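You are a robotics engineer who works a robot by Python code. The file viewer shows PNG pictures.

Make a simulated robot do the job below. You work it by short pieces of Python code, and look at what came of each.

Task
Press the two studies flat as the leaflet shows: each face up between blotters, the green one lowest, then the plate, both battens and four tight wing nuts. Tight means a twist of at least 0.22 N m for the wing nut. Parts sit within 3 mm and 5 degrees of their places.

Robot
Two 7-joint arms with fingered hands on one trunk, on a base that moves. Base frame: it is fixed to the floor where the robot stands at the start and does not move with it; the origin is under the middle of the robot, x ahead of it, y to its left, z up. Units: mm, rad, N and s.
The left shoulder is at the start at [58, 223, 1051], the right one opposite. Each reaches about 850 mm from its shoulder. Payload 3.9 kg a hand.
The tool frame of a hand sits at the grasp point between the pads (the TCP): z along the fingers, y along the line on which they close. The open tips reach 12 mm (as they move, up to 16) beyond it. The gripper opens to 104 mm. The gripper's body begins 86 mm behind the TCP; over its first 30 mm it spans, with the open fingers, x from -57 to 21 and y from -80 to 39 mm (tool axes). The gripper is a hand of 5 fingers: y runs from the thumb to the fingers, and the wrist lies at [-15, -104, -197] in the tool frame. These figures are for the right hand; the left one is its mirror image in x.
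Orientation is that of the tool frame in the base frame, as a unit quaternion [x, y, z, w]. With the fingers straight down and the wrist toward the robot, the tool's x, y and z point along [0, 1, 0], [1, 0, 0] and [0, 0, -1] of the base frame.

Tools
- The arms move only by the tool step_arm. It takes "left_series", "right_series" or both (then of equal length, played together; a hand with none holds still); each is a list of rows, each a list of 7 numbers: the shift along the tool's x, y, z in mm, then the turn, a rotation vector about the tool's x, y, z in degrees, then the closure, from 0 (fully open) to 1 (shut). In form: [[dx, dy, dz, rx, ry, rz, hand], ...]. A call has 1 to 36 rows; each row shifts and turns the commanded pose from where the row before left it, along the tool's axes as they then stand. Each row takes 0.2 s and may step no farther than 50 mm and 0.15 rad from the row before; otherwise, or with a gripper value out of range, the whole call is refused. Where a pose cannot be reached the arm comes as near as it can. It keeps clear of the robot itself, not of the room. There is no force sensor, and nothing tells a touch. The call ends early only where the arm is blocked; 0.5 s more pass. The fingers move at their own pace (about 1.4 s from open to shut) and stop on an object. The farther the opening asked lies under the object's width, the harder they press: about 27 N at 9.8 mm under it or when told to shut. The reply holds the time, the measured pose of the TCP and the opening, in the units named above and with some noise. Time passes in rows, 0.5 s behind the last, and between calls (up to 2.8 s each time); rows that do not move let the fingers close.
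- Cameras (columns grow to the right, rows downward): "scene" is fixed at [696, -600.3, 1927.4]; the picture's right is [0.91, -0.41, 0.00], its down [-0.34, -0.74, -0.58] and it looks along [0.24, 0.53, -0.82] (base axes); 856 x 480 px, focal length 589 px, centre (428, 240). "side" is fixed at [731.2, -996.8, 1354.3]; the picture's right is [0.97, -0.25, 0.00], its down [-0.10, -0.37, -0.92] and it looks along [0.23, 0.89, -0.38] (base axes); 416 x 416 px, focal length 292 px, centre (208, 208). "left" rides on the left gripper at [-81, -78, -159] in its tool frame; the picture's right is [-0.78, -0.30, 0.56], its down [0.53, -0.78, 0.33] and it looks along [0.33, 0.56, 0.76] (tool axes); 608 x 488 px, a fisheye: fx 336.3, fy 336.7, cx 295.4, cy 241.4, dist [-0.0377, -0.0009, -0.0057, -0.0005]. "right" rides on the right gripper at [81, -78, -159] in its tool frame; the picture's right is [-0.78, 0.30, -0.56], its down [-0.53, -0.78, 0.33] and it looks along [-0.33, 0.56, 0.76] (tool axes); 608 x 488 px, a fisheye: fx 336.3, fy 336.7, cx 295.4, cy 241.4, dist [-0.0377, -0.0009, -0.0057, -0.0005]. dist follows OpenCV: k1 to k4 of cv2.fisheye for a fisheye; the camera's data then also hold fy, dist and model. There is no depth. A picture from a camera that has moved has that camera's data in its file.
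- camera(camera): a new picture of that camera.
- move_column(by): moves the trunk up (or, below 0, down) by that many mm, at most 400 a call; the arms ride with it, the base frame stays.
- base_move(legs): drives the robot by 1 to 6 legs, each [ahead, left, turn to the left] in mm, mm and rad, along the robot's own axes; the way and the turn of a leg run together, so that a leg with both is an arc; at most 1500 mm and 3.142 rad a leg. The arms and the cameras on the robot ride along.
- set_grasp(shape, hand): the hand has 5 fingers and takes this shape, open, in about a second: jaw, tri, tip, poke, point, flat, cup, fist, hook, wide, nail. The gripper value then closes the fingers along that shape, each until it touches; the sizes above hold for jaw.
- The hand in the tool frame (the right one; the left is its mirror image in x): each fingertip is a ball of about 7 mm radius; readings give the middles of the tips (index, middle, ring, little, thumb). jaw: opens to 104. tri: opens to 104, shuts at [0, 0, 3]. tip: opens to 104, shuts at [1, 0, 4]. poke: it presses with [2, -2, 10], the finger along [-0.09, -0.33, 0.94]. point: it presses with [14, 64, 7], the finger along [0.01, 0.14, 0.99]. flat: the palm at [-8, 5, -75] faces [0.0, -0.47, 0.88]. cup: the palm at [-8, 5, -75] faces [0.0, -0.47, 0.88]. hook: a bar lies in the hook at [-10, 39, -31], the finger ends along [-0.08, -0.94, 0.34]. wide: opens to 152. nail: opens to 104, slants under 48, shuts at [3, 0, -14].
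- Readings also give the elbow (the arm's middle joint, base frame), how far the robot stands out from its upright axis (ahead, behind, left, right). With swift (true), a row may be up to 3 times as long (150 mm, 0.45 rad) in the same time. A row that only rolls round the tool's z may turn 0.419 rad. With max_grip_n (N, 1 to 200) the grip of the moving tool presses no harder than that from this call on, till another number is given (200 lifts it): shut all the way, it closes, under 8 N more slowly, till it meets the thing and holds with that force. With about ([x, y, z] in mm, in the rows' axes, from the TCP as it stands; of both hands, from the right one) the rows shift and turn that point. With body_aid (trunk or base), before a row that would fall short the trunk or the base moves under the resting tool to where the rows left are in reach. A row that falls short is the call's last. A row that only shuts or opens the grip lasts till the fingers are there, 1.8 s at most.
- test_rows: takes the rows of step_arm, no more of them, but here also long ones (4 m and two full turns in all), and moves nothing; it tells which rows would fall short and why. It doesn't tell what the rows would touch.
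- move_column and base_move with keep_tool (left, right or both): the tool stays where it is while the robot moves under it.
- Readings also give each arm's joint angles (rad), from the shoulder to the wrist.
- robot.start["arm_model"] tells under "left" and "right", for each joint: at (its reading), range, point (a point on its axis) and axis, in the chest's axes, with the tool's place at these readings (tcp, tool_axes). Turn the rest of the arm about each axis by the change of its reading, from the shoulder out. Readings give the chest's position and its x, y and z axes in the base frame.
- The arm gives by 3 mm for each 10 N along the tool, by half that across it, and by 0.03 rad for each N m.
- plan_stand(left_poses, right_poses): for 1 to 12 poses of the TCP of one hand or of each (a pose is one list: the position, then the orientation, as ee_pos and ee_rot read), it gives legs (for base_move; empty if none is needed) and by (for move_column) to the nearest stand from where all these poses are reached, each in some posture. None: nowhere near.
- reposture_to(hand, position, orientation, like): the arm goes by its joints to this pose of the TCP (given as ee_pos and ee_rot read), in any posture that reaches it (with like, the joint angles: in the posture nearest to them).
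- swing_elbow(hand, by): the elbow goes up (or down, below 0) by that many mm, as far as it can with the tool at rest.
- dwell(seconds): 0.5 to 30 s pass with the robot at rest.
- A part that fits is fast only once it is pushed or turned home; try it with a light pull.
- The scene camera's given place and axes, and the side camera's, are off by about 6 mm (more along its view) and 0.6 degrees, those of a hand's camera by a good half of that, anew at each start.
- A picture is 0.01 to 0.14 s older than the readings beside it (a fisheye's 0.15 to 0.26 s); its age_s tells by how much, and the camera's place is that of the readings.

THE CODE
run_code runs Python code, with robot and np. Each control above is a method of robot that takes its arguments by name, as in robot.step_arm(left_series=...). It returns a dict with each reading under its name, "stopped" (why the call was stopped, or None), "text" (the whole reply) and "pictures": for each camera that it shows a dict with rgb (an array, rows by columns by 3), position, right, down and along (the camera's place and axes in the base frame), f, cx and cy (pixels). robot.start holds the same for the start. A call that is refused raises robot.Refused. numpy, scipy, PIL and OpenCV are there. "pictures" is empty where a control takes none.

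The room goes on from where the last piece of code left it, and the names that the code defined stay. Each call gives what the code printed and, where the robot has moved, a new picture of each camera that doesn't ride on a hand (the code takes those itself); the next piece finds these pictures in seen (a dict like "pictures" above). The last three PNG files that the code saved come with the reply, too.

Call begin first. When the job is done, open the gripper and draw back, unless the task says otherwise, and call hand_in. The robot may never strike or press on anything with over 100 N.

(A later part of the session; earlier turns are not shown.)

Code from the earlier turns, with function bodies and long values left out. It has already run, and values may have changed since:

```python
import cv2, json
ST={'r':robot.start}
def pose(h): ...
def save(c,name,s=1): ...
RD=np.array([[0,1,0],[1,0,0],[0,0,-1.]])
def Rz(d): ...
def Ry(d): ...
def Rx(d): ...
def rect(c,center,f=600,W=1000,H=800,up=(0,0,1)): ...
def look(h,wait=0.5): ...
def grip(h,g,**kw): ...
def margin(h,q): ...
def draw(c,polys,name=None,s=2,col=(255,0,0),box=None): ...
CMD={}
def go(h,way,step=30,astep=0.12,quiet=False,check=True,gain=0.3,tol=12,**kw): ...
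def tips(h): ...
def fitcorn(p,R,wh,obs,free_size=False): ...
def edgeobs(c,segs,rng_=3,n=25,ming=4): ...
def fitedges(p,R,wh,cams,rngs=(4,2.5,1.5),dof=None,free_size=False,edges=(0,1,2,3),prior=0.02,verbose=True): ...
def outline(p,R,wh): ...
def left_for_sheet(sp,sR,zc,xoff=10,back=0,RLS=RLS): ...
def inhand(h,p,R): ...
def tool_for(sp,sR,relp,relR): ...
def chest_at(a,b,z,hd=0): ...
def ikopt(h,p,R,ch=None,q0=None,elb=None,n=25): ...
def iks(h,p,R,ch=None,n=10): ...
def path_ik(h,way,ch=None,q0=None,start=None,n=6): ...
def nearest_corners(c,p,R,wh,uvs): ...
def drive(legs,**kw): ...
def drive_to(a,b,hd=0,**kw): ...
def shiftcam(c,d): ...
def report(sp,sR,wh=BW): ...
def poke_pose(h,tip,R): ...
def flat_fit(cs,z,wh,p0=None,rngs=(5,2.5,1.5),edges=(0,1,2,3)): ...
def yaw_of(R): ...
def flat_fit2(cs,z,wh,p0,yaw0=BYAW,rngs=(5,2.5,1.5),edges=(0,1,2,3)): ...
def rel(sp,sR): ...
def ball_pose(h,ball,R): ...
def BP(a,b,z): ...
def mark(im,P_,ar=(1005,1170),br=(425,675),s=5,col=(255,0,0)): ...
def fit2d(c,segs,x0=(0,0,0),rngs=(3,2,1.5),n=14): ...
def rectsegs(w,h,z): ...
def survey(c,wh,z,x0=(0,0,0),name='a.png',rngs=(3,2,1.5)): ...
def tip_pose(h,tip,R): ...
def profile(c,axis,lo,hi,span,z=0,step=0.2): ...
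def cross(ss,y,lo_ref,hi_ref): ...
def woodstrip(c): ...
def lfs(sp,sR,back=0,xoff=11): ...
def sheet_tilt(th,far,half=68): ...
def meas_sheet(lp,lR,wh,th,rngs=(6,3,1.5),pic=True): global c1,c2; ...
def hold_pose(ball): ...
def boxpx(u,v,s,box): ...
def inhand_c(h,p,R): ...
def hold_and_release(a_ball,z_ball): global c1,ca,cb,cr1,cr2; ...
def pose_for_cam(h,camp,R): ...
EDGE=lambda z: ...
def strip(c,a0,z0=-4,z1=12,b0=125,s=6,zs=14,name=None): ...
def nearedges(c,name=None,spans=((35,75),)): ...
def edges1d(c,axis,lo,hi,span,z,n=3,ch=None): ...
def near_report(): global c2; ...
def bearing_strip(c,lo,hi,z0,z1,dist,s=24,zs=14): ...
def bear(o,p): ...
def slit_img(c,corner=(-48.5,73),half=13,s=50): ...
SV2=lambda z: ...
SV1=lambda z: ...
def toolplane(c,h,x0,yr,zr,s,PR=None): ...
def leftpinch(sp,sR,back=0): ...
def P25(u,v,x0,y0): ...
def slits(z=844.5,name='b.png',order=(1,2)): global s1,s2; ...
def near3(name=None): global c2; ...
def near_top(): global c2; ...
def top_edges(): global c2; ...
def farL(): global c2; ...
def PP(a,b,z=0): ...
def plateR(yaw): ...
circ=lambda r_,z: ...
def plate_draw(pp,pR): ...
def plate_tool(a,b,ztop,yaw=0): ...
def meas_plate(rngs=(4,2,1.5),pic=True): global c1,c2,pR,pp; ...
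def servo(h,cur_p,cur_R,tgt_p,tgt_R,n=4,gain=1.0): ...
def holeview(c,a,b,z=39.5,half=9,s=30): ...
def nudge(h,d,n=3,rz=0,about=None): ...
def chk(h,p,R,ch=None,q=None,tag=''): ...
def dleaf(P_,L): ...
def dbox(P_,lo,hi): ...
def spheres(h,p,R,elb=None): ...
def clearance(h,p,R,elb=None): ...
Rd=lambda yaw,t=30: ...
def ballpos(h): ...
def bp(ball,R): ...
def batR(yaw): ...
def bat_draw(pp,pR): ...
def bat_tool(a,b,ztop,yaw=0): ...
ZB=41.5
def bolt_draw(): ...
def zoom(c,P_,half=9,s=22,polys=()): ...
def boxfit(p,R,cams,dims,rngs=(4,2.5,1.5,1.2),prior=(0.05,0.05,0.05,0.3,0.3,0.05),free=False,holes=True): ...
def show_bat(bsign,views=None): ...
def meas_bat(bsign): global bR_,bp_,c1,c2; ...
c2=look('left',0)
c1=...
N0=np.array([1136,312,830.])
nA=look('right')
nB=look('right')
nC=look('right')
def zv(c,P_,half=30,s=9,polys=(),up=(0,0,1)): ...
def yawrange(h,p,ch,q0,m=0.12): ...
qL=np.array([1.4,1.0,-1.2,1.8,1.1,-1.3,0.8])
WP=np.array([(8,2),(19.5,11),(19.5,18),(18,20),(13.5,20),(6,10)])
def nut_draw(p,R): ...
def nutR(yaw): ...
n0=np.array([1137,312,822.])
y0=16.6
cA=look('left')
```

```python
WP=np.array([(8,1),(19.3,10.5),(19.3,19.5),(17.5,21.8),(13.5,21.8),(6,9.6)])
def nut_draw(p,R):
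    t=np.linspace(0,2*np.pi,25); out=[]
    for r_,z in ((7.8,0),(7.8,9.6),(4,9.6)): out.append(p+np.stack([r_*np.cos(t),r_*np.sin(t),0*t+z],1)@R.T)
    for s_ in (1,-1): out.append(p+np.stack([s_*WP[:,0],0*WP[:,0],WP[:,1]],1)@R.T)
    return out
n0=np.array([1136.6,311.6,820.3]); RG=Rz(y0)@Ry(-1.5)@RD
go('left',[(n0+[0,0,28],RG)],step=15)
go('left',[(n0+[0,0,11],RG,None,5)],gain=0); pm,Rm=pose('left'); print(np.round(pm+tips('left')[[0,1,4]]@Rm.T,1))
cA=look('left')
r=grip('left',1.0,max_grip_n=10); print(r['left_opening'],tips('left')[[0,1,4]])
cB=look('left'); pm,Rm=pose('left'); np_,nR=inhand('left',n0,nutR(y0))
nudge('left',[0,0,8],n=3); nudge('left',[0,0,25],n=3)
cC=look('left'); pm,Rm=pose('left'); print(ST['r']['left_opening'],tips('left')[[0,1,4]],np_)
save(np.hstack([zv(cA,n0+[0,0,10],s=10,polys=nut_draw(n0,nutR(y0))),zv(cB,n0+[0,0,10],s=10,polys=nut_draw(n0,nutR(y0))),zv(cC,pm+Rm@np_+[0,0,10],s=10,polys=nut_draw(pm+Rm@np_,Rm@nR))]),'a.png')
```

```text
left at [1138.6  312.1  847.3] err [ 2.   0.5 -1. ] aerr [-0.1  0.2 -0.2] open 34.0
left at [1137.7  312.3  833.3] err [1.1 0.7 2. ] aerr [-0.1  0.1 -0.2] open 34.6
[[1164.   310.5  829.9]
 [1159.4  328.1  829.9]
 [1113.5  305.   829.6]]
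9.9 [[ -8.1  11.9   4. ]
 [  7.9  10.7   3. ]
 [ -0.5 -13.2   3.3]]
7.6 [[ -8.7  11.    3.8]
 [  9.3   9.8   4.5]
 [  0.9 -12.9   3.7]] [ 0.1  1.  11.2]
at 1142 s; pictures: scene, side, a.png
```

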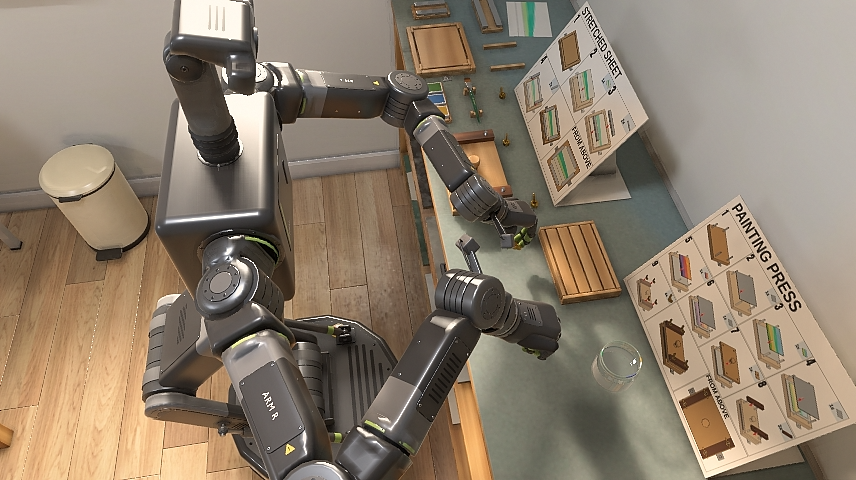

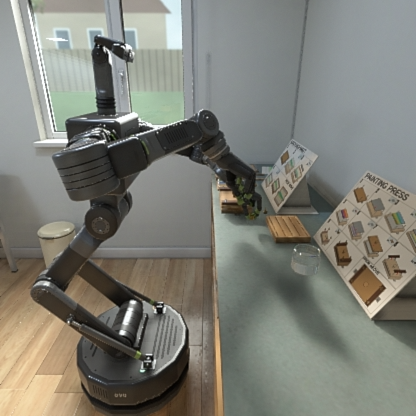

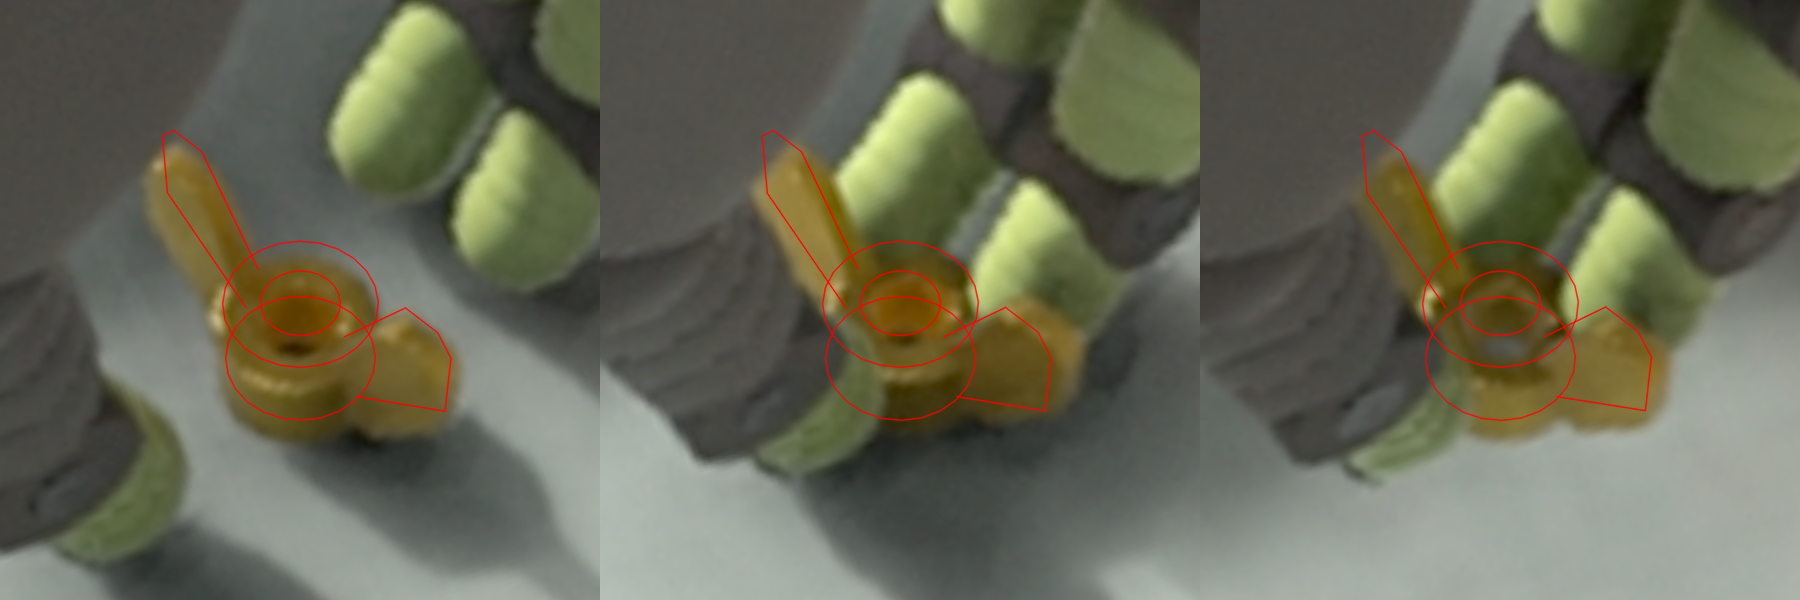

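```python
def nut_tool(P_,yaw): return tool_for(np.array(P_,float),nutR(yaw),np_,nR)
FRb=BP(50.8,-93,ZB); NRb=BP(-49.2,-93,ZB)
w=nut_tool(FRb+[0,0,10],0)
go('left',[(n0+[0,0,110],RG),(w[0]+[0,0,20],w[1]),w],step=20)
RV2=Rz(20)@Rx(25)@RD
VN=pose_for_cam('right',[1090,290,1045],RV2); print(VN[0],clearance('right',*VN))
go('right',[([1100,150,990],RD),(VN[0]+[0,-40,20],RV2),VN],step=25)
def nutview(B,half=22,s=16,name='a.png',dz=8,both=True):
    global c1,c2
    c1=look('right'); c2=look('left',0); pm,Rm=pose('left'); P_=pm+Rm@np_
    bo=[[B+[r_*np.cos(t),r_*np.sin(t),z] for t in np.linspace(0,2*np.pi,25)] for r_,z in ((3,0),(4.7,-9))]
    print('nut rel bolt',np.round(P_-B,1),'tilt',np.round(np.degrees((Rm@nR)[:2,2]),1))
    ims=[zv(c,B+[0,0,dz],half=half,s=s,polys=nut_draw(P_,Rm@nR)+bo) for c in (c1,c2)]
    raw=[zv(c,B+[0,0,dz],half=half,s=s) for c in (c1,c2)]
    save(np.vstack([np.hstack(ims),np.hstack(raw)]) if both else np.hstack(ims),name)
nutview(FRb)
```

```text
left at [1139.4  456.1  903.6] err [ 0.8 -0.4  1.4] aerr [-0.2 -0.1  0.2] open 7.5
[1162.1  305.9  869.6] [(46, 'knuck', 'rack'), (67, 'knuck', 'rack'), (67, 'palm', 'rack')]
right at [1164.2  307.2  868.9] err [ 2.1  1.3 -0.7] aerr [-0.1  0.  -0.2] open 0.0
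nut rel bolt [ 0.9  2.7 11.2] tilt [-0.1  0.2]
at 1155 s; pictures: scene, side, a.png
```

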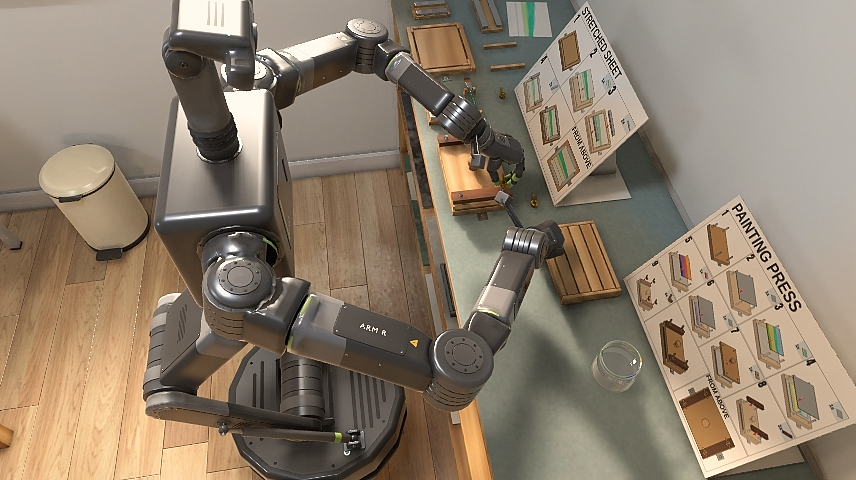

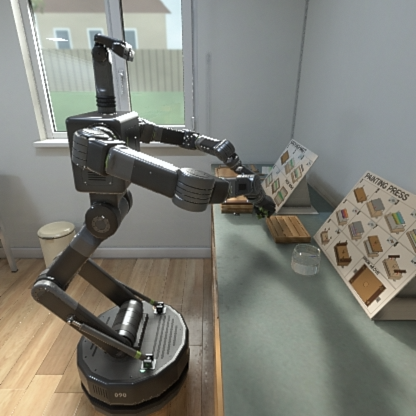

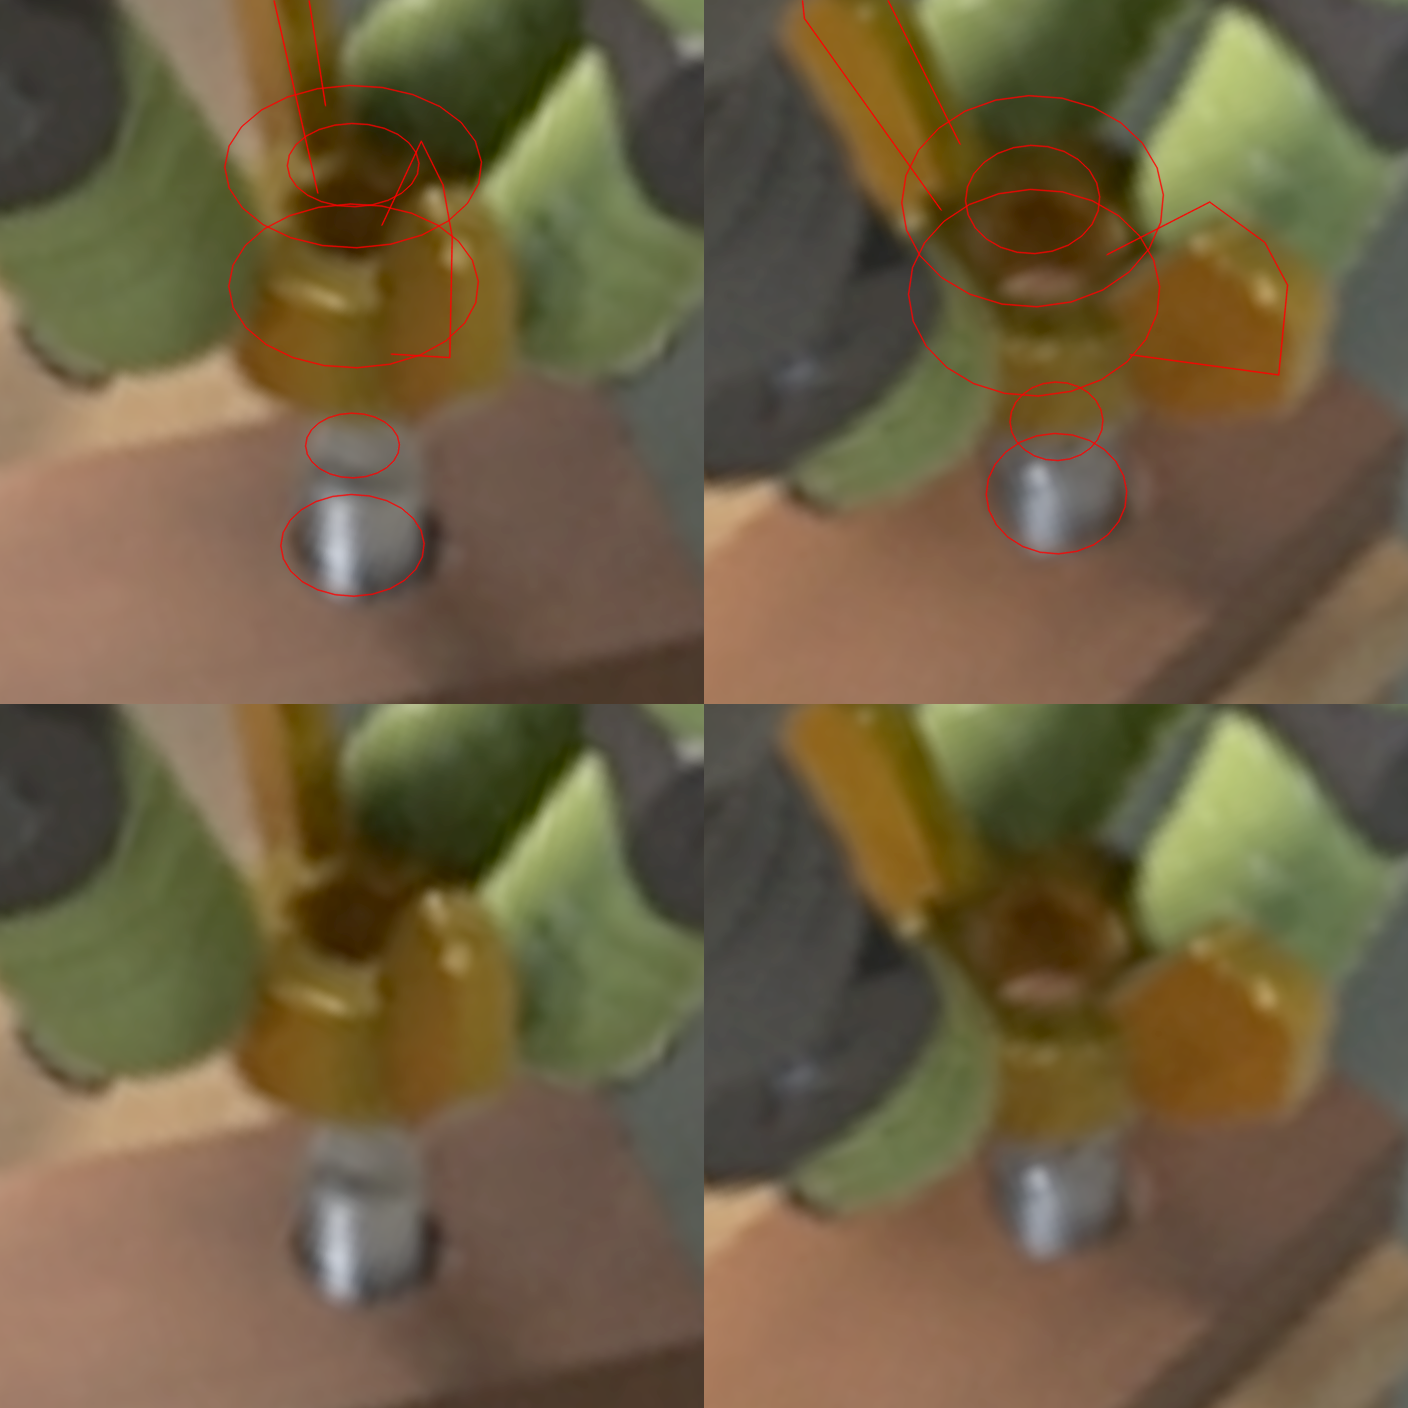

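```python
pm,Rm=pose('left'); np_,nR=inhand('left',FRb+[0,1.5,8.8],Rz(3)@Rm@nR); print(np_)
nudge('left',[0,-1.5,-7],n=4)
nutview(FRb,dz=4)
```

```text
[-1.1  0.1 13.6]
nut rel bolt [-0.1 -1.9  0.9] tilt [-0.1  0.2]
at 1161 s; pictures: scene, side, a.png
```

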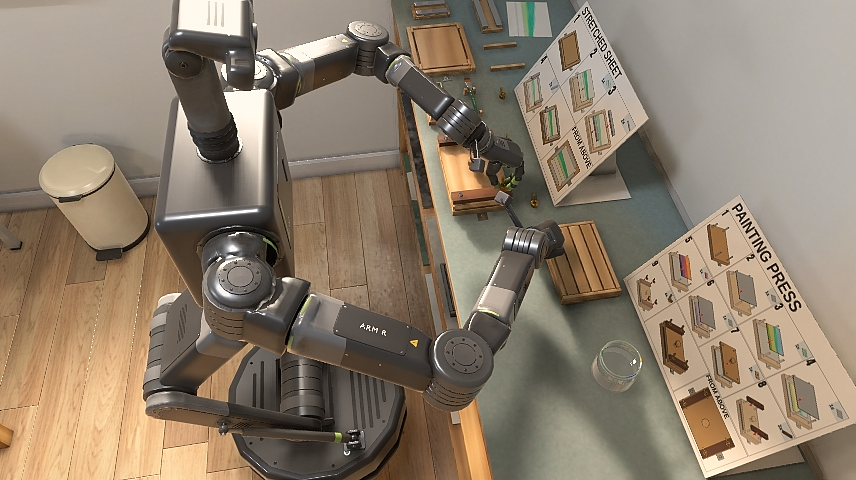

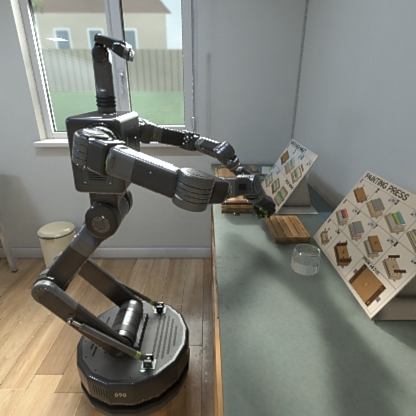

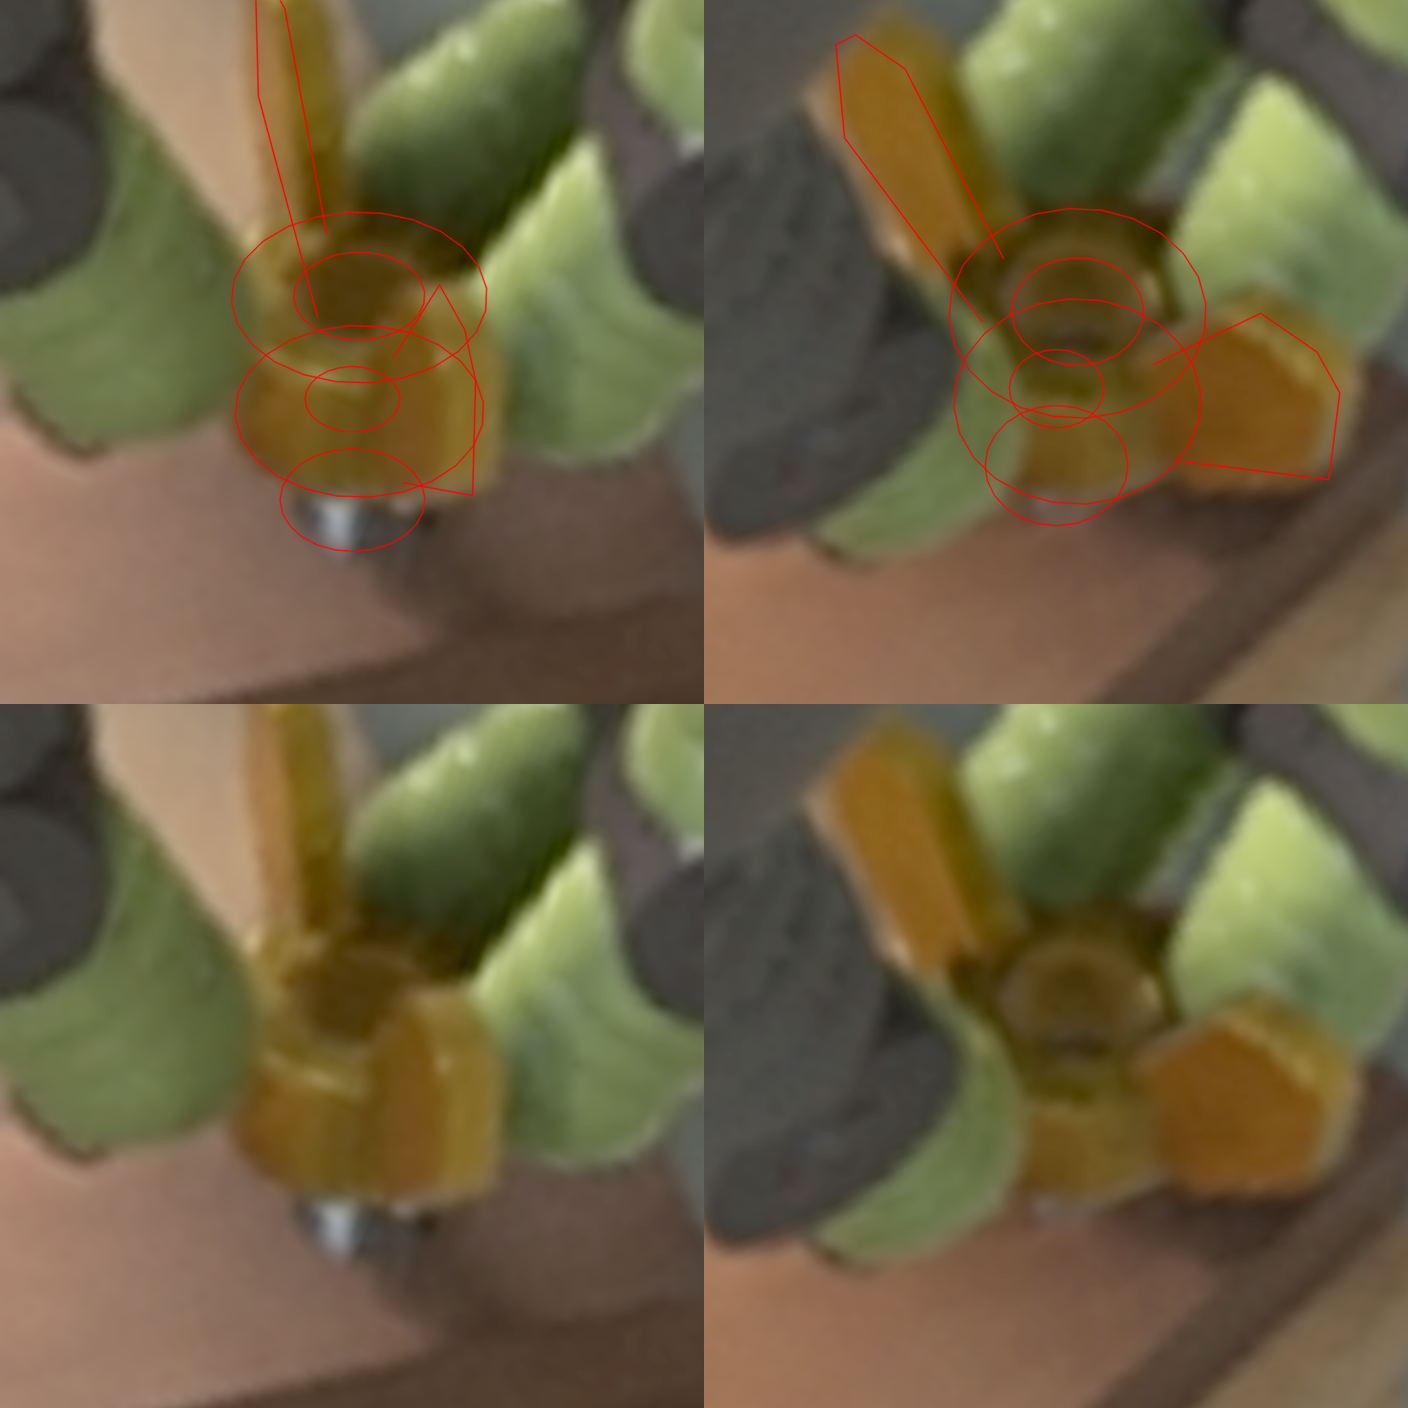

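```python
nudge('left',[0.7,1.3,0.3],n=3)
nutview(FRb,dz=4)
```

```text
nut rel bolt [ 1.  -1.2  0. ] tilt [-0.1  0.2]
at 1166 s; pictures: scene, side, a.png
```

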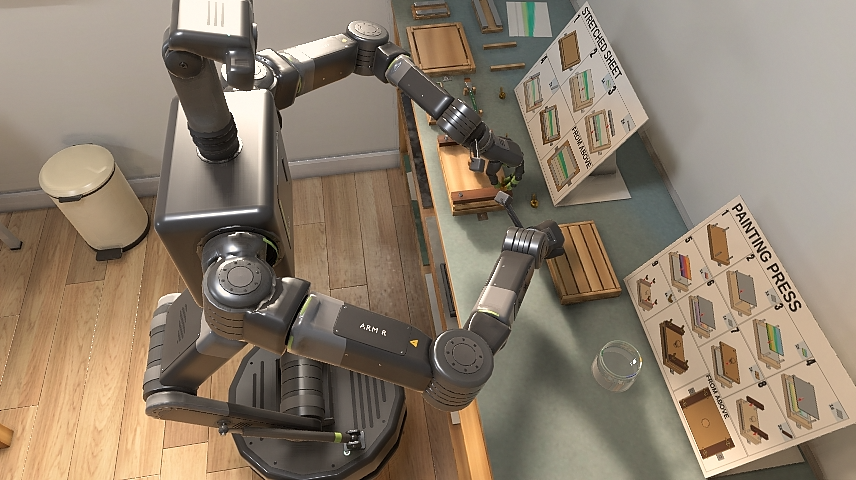

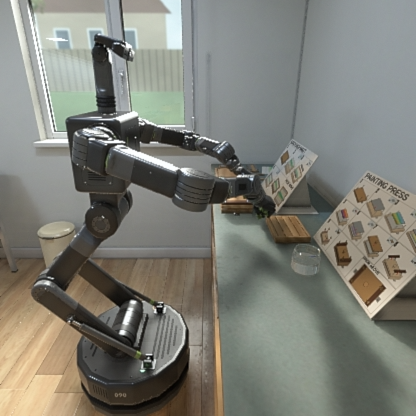

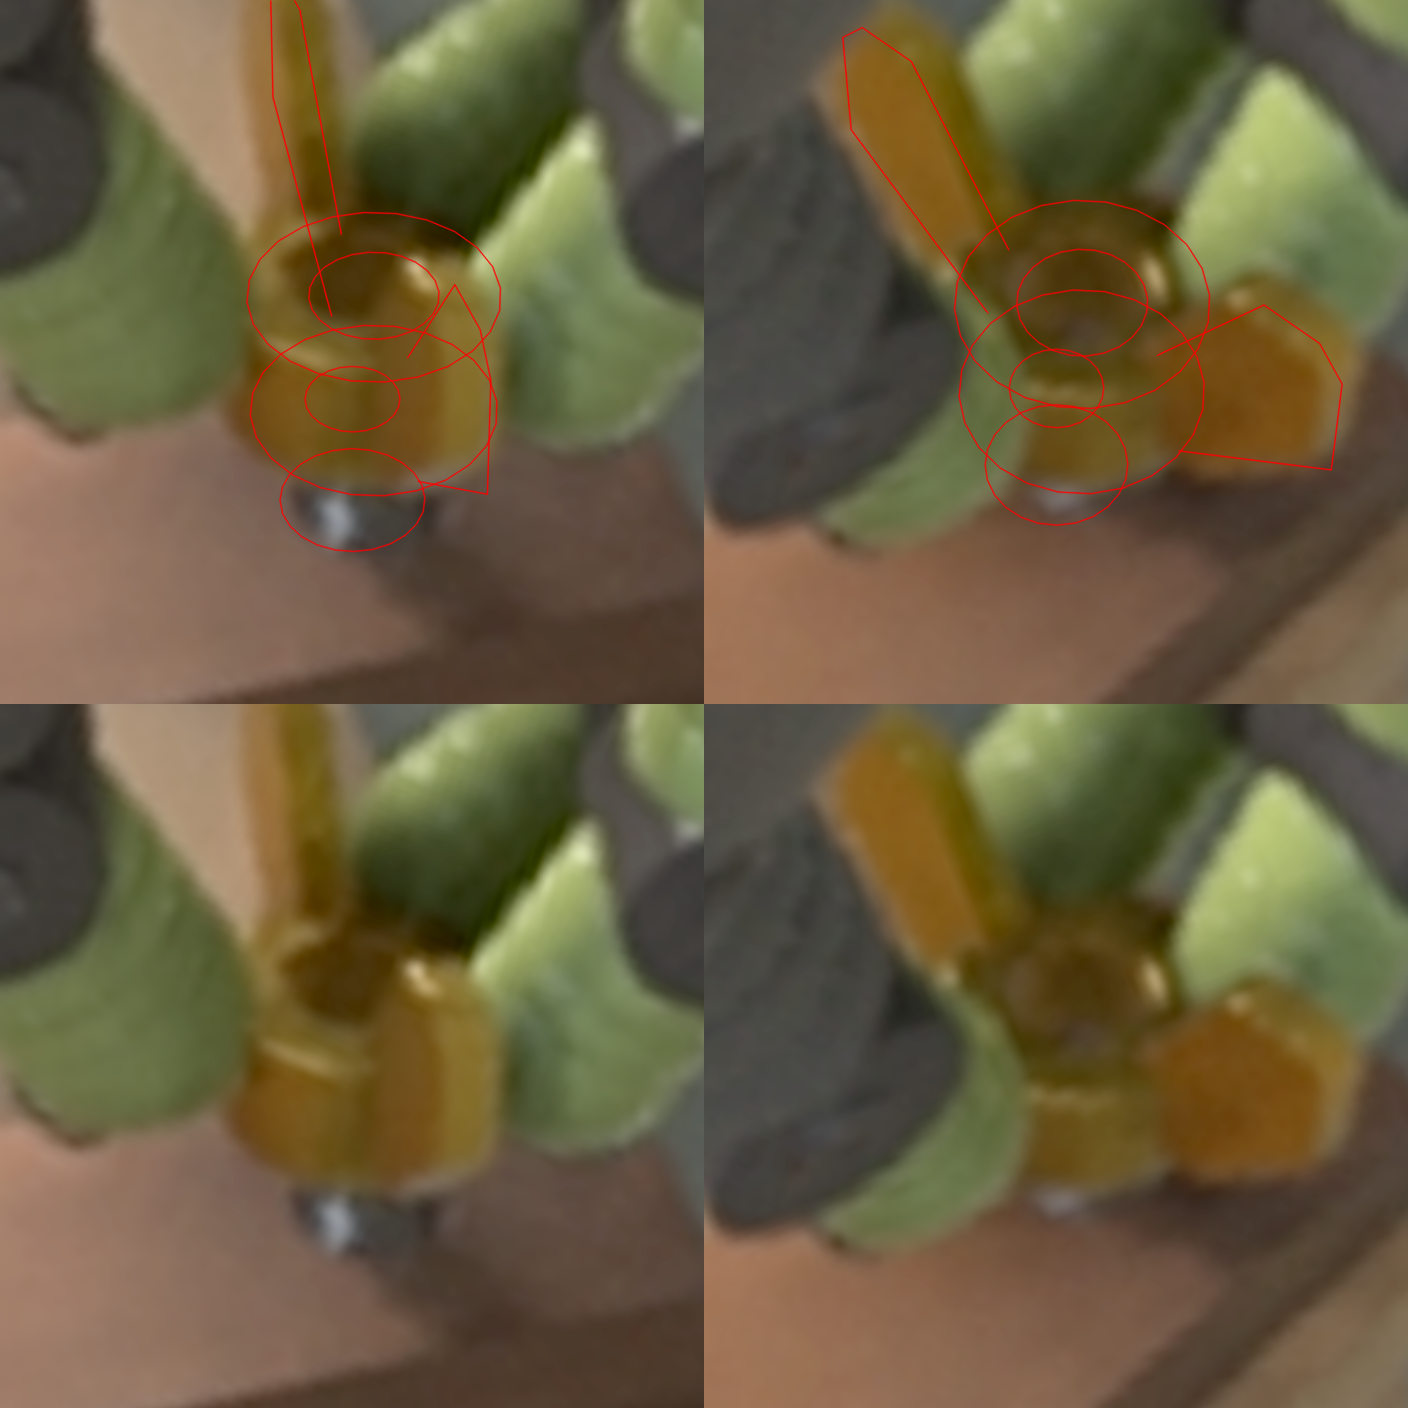

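```python
nudge('left',[0.7,0.3,0],n=2)
nudge('left',[0,0,-3],n=4)
nutview(FRb,dz=4); print(pose('left')[0],CMD['left'][0],tips('left')[[0,1,4]])
```

```text
nut rel bolt [-1.1 -0.9 -2.1] tilt [-0.1  0.2]
[1138.3  456.9  892.5] [1140.2  456.5  892.9] [[ -8.7  11.    3.8]
 [  8.3  10.    4.3]
 [  1.3 -13.8   3.4]]
at 1173 s; pictures: scene, side, a.png
```

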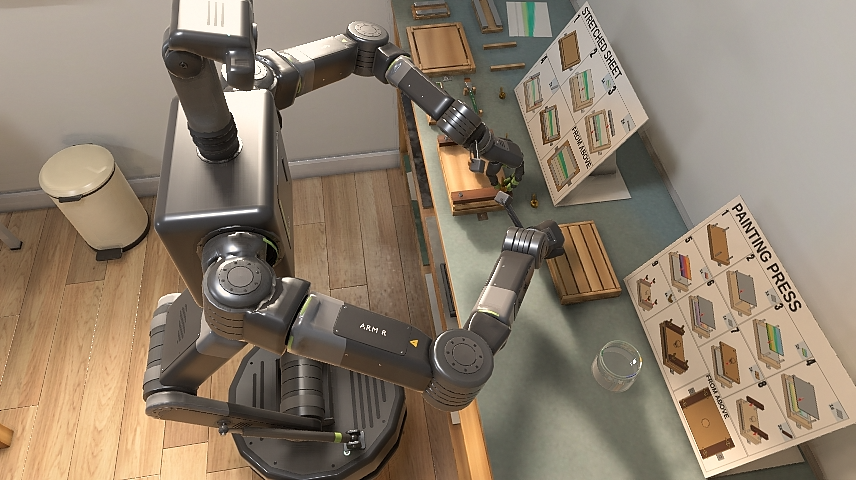

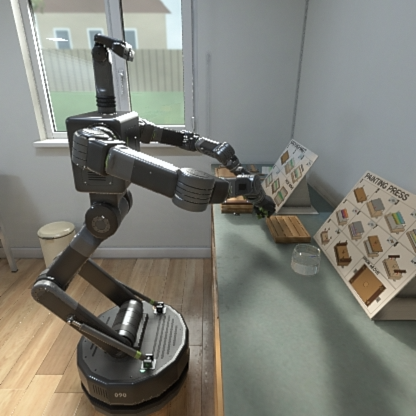

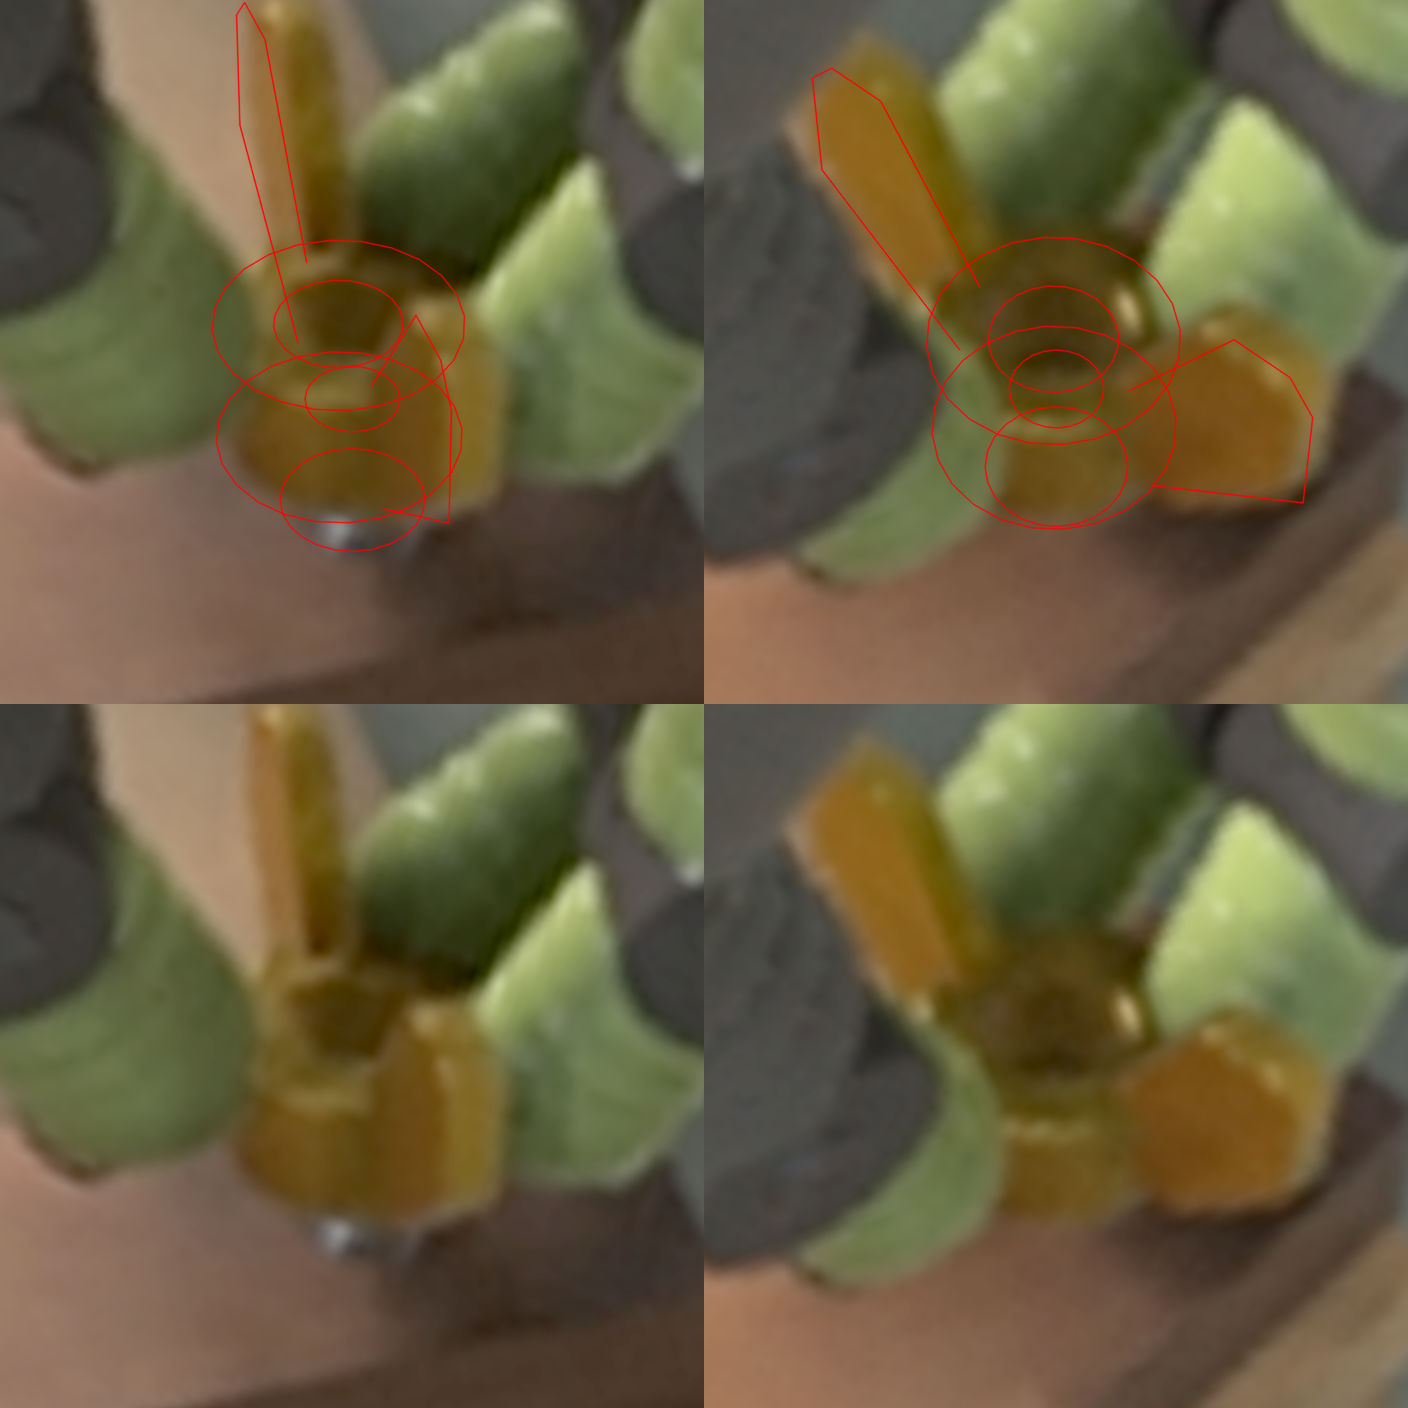

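```python
nudge('left',[0,0,-1.5],n=3)
nutview(FRb,dz=4); print(pose('left')[0],CMD['left'][0],tips('left')[[0,1,4]])
```

```text
nut rel bolt [ 1.4  0.1 -3.8] tilt [-0.1  0.2]
[1140.8  457.8  890.8] [1140.2  456.5  891.4] [[ -8.7  11.    3.8]
 [  8.7   9.2   4.7]
 [  0.5 -12.8   1.8]]
at 1178 s; pictures: scene, side, a.png
```

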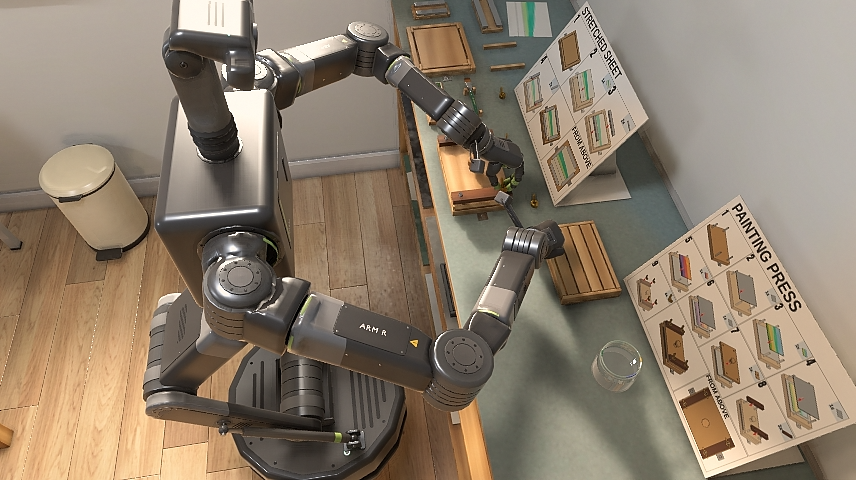

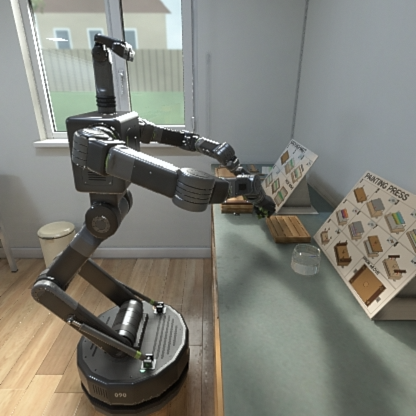

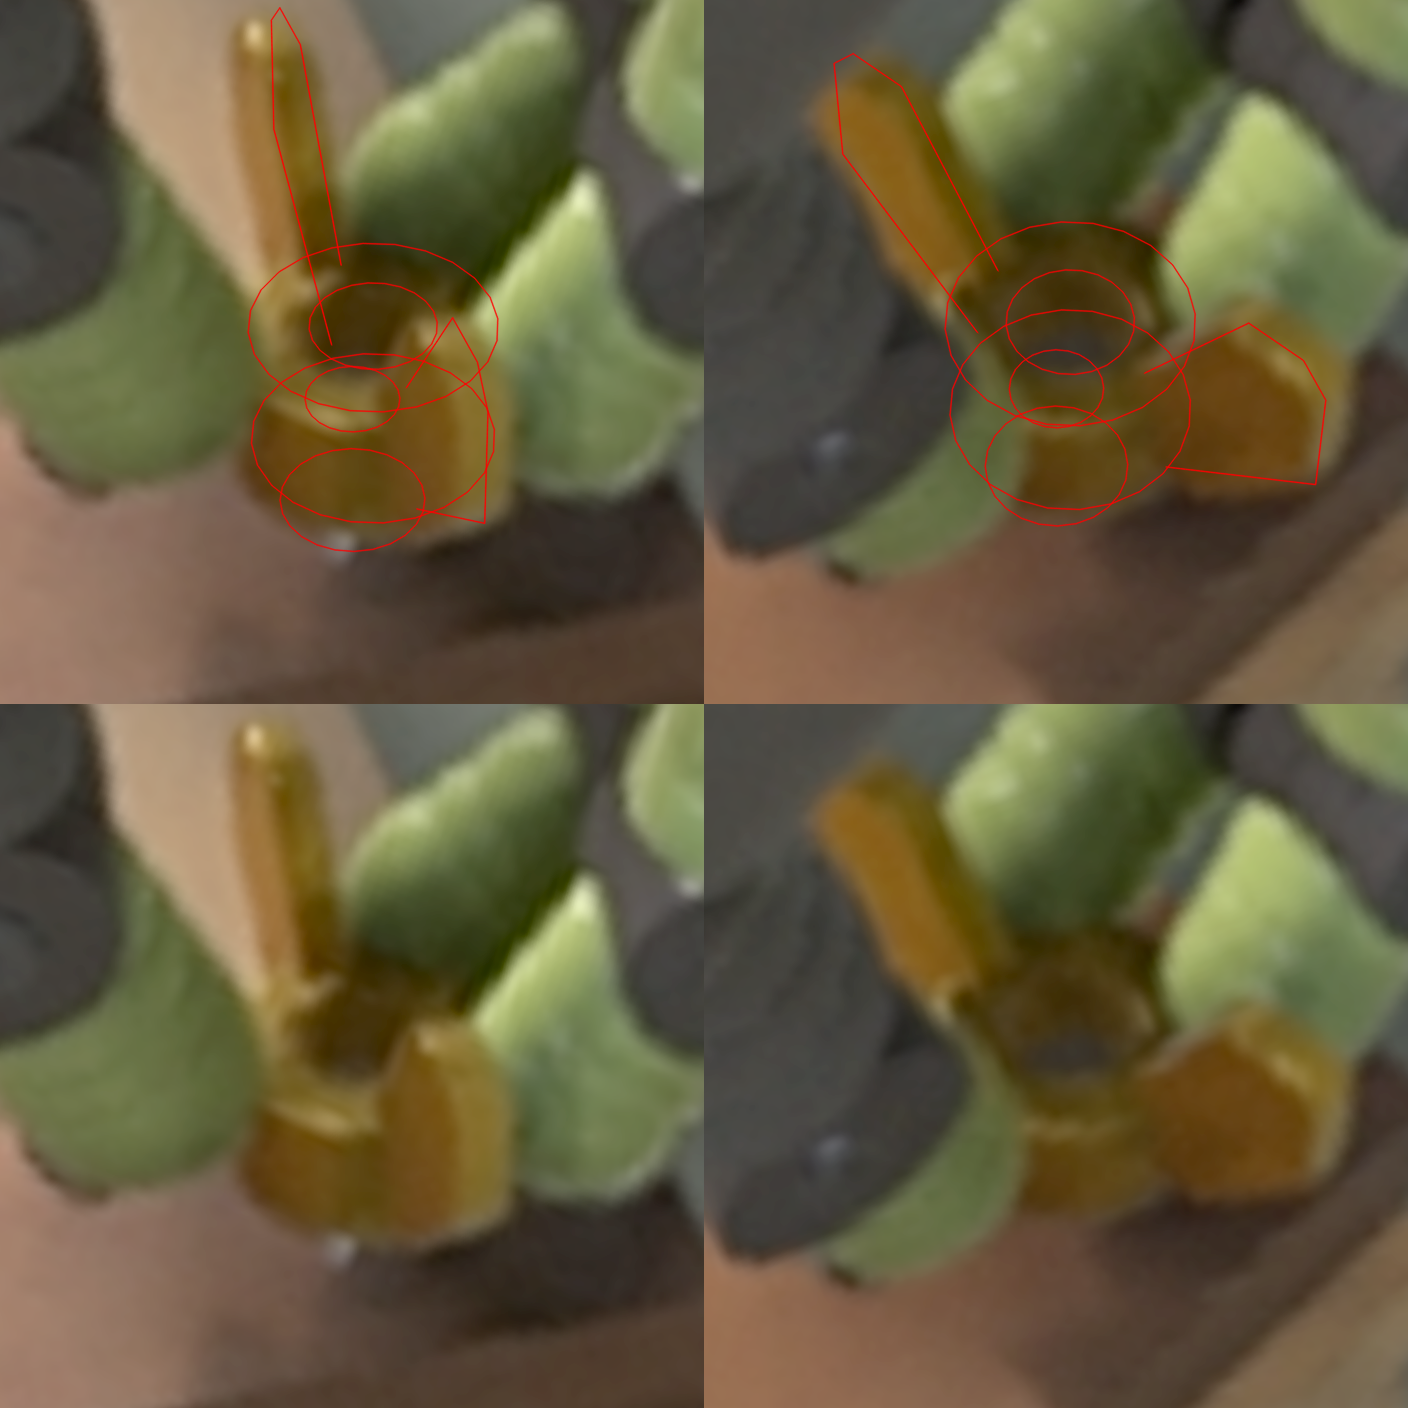

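```python
ims=[zv(c1,FRb+[0,0,4],half=22,s=11)]; ims2=[zv(c2,FRb+[0,0,4],half=22,s=11)]
for i in range(2):
    nudge('left',[0,0,-1.5],n=3); c1=look('right'); c2=look('left',0)
    ims.append(zv(c1,FRb+[0,0,4],half=22,s=11)); ims2.append(zv(c2,FRb+[0,0,4],half=22,s=11)); print(pose('left')[0],CMD['left'][0],tips('left')[[0,1,4]].tolist())
im=np.vstack([np.hstack(ims),np.hstack(ims2)])
for y in range(0,484,44): cv2.line(im,(0,y),(im.shape[1],y),(255,0,0),1)
save(im,'a.png')
```

```text
[1140.3  457.3  889.9] [1140.2  456.5  889.9] [[-9.5, 10.5, 4.1], [8.7, 9.2, 4.7], [0.7, -12.2, 3.2]]
[1140.8  458.4  889.7] [1140.2  456.5  888.4] [[-7.9, 11.1, 4.0], [9.2, 8.7, 3.1], [0.7, -12.2, 3.2]]
at 1187 s; pictures: scene, side, a.png
```

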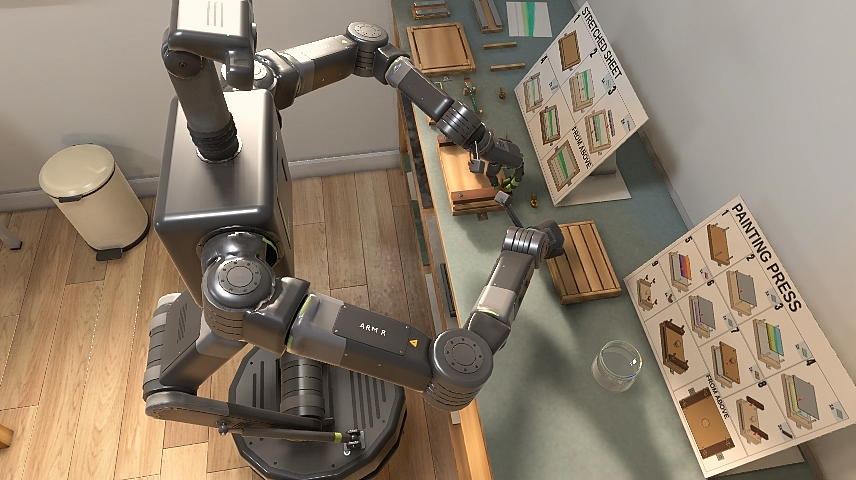

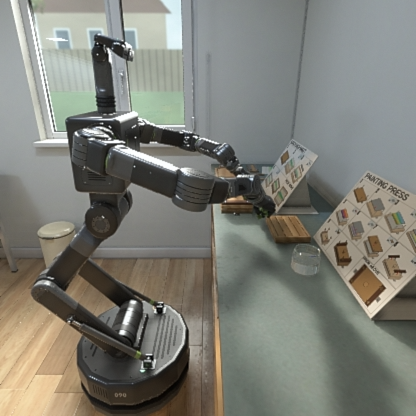

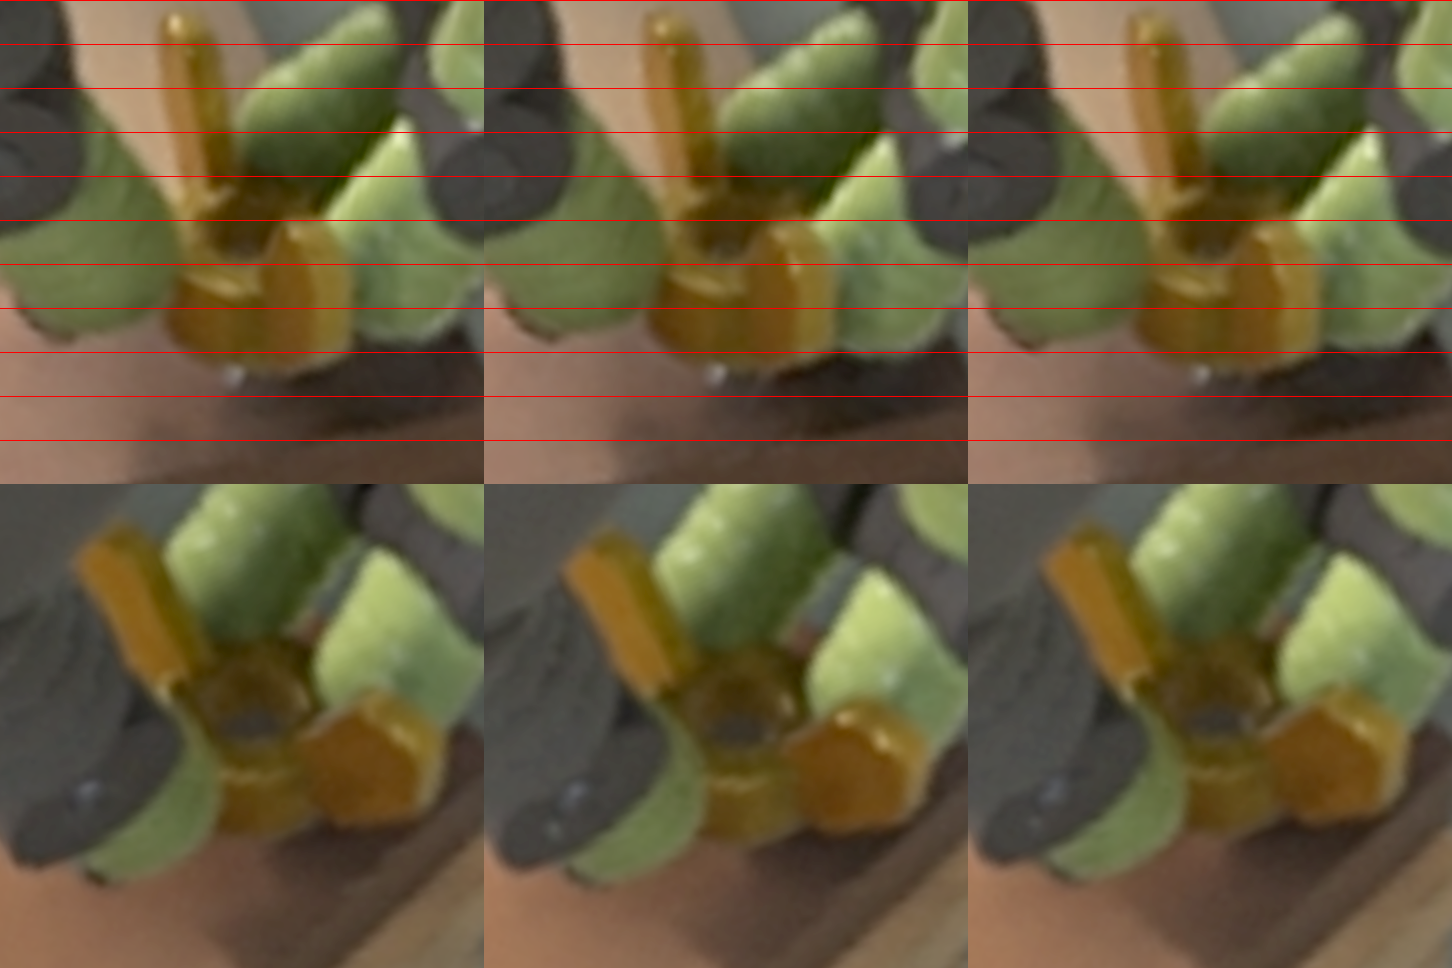

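```python
def twist(h,deg,about_tool,dz=0,step=7,g=None):
    p,R=CMD[h]; c_=p+R@np.array(about_tool,float); n=max(1,int(np.ceil(abs(deg)/step)))
    way=[(c_+Rz(deg*k/n)@(p-c_)+[0,0,dz*k/n],Rz(deg*k/n)@R,g,1) for k in range(1,n+1)]
    return go(h,way,gain=0,quiet=True,astep=0.15)
nudge('left',[0,0,1.8],n=2)
ims=[]
for i in range(2):
    twist('left',-70,[-0.7,0.3,11],dz=-0.3); c1=look('right'); c2=look('left',0)
    ims+=[zv(c1,FRb+[0,0,4],half=22,s=11),zv(c2,FRb+[0,0,4],half=22,s=11)]; print(pose('left')[0],CMD['left'][0],tips('left')[[0,1,4]].tolist())
im=np.hstack(ims)
for y in range(0,484,44): cv2.line(im,(0,y),(im.shape[1],y),(255,0,0),1)
save(im,'a.png')
```

```text
[1140.2  457.1  890.2] [1141.3  456.6  889.9] [[-9.0, 10.1, 3.9], [8.9, 9.2, 3.5], [0.1, -11.3, 3.4]]
[1141.7  455.8  888.5] [1141.8  455.6  889.6] [[-8.8, 10.8, 4.2], [8.8, 10.0, 3.3], [0.0, -12.6, 2.8]]
at 1201 s; pictures: scene, side, a.png
```

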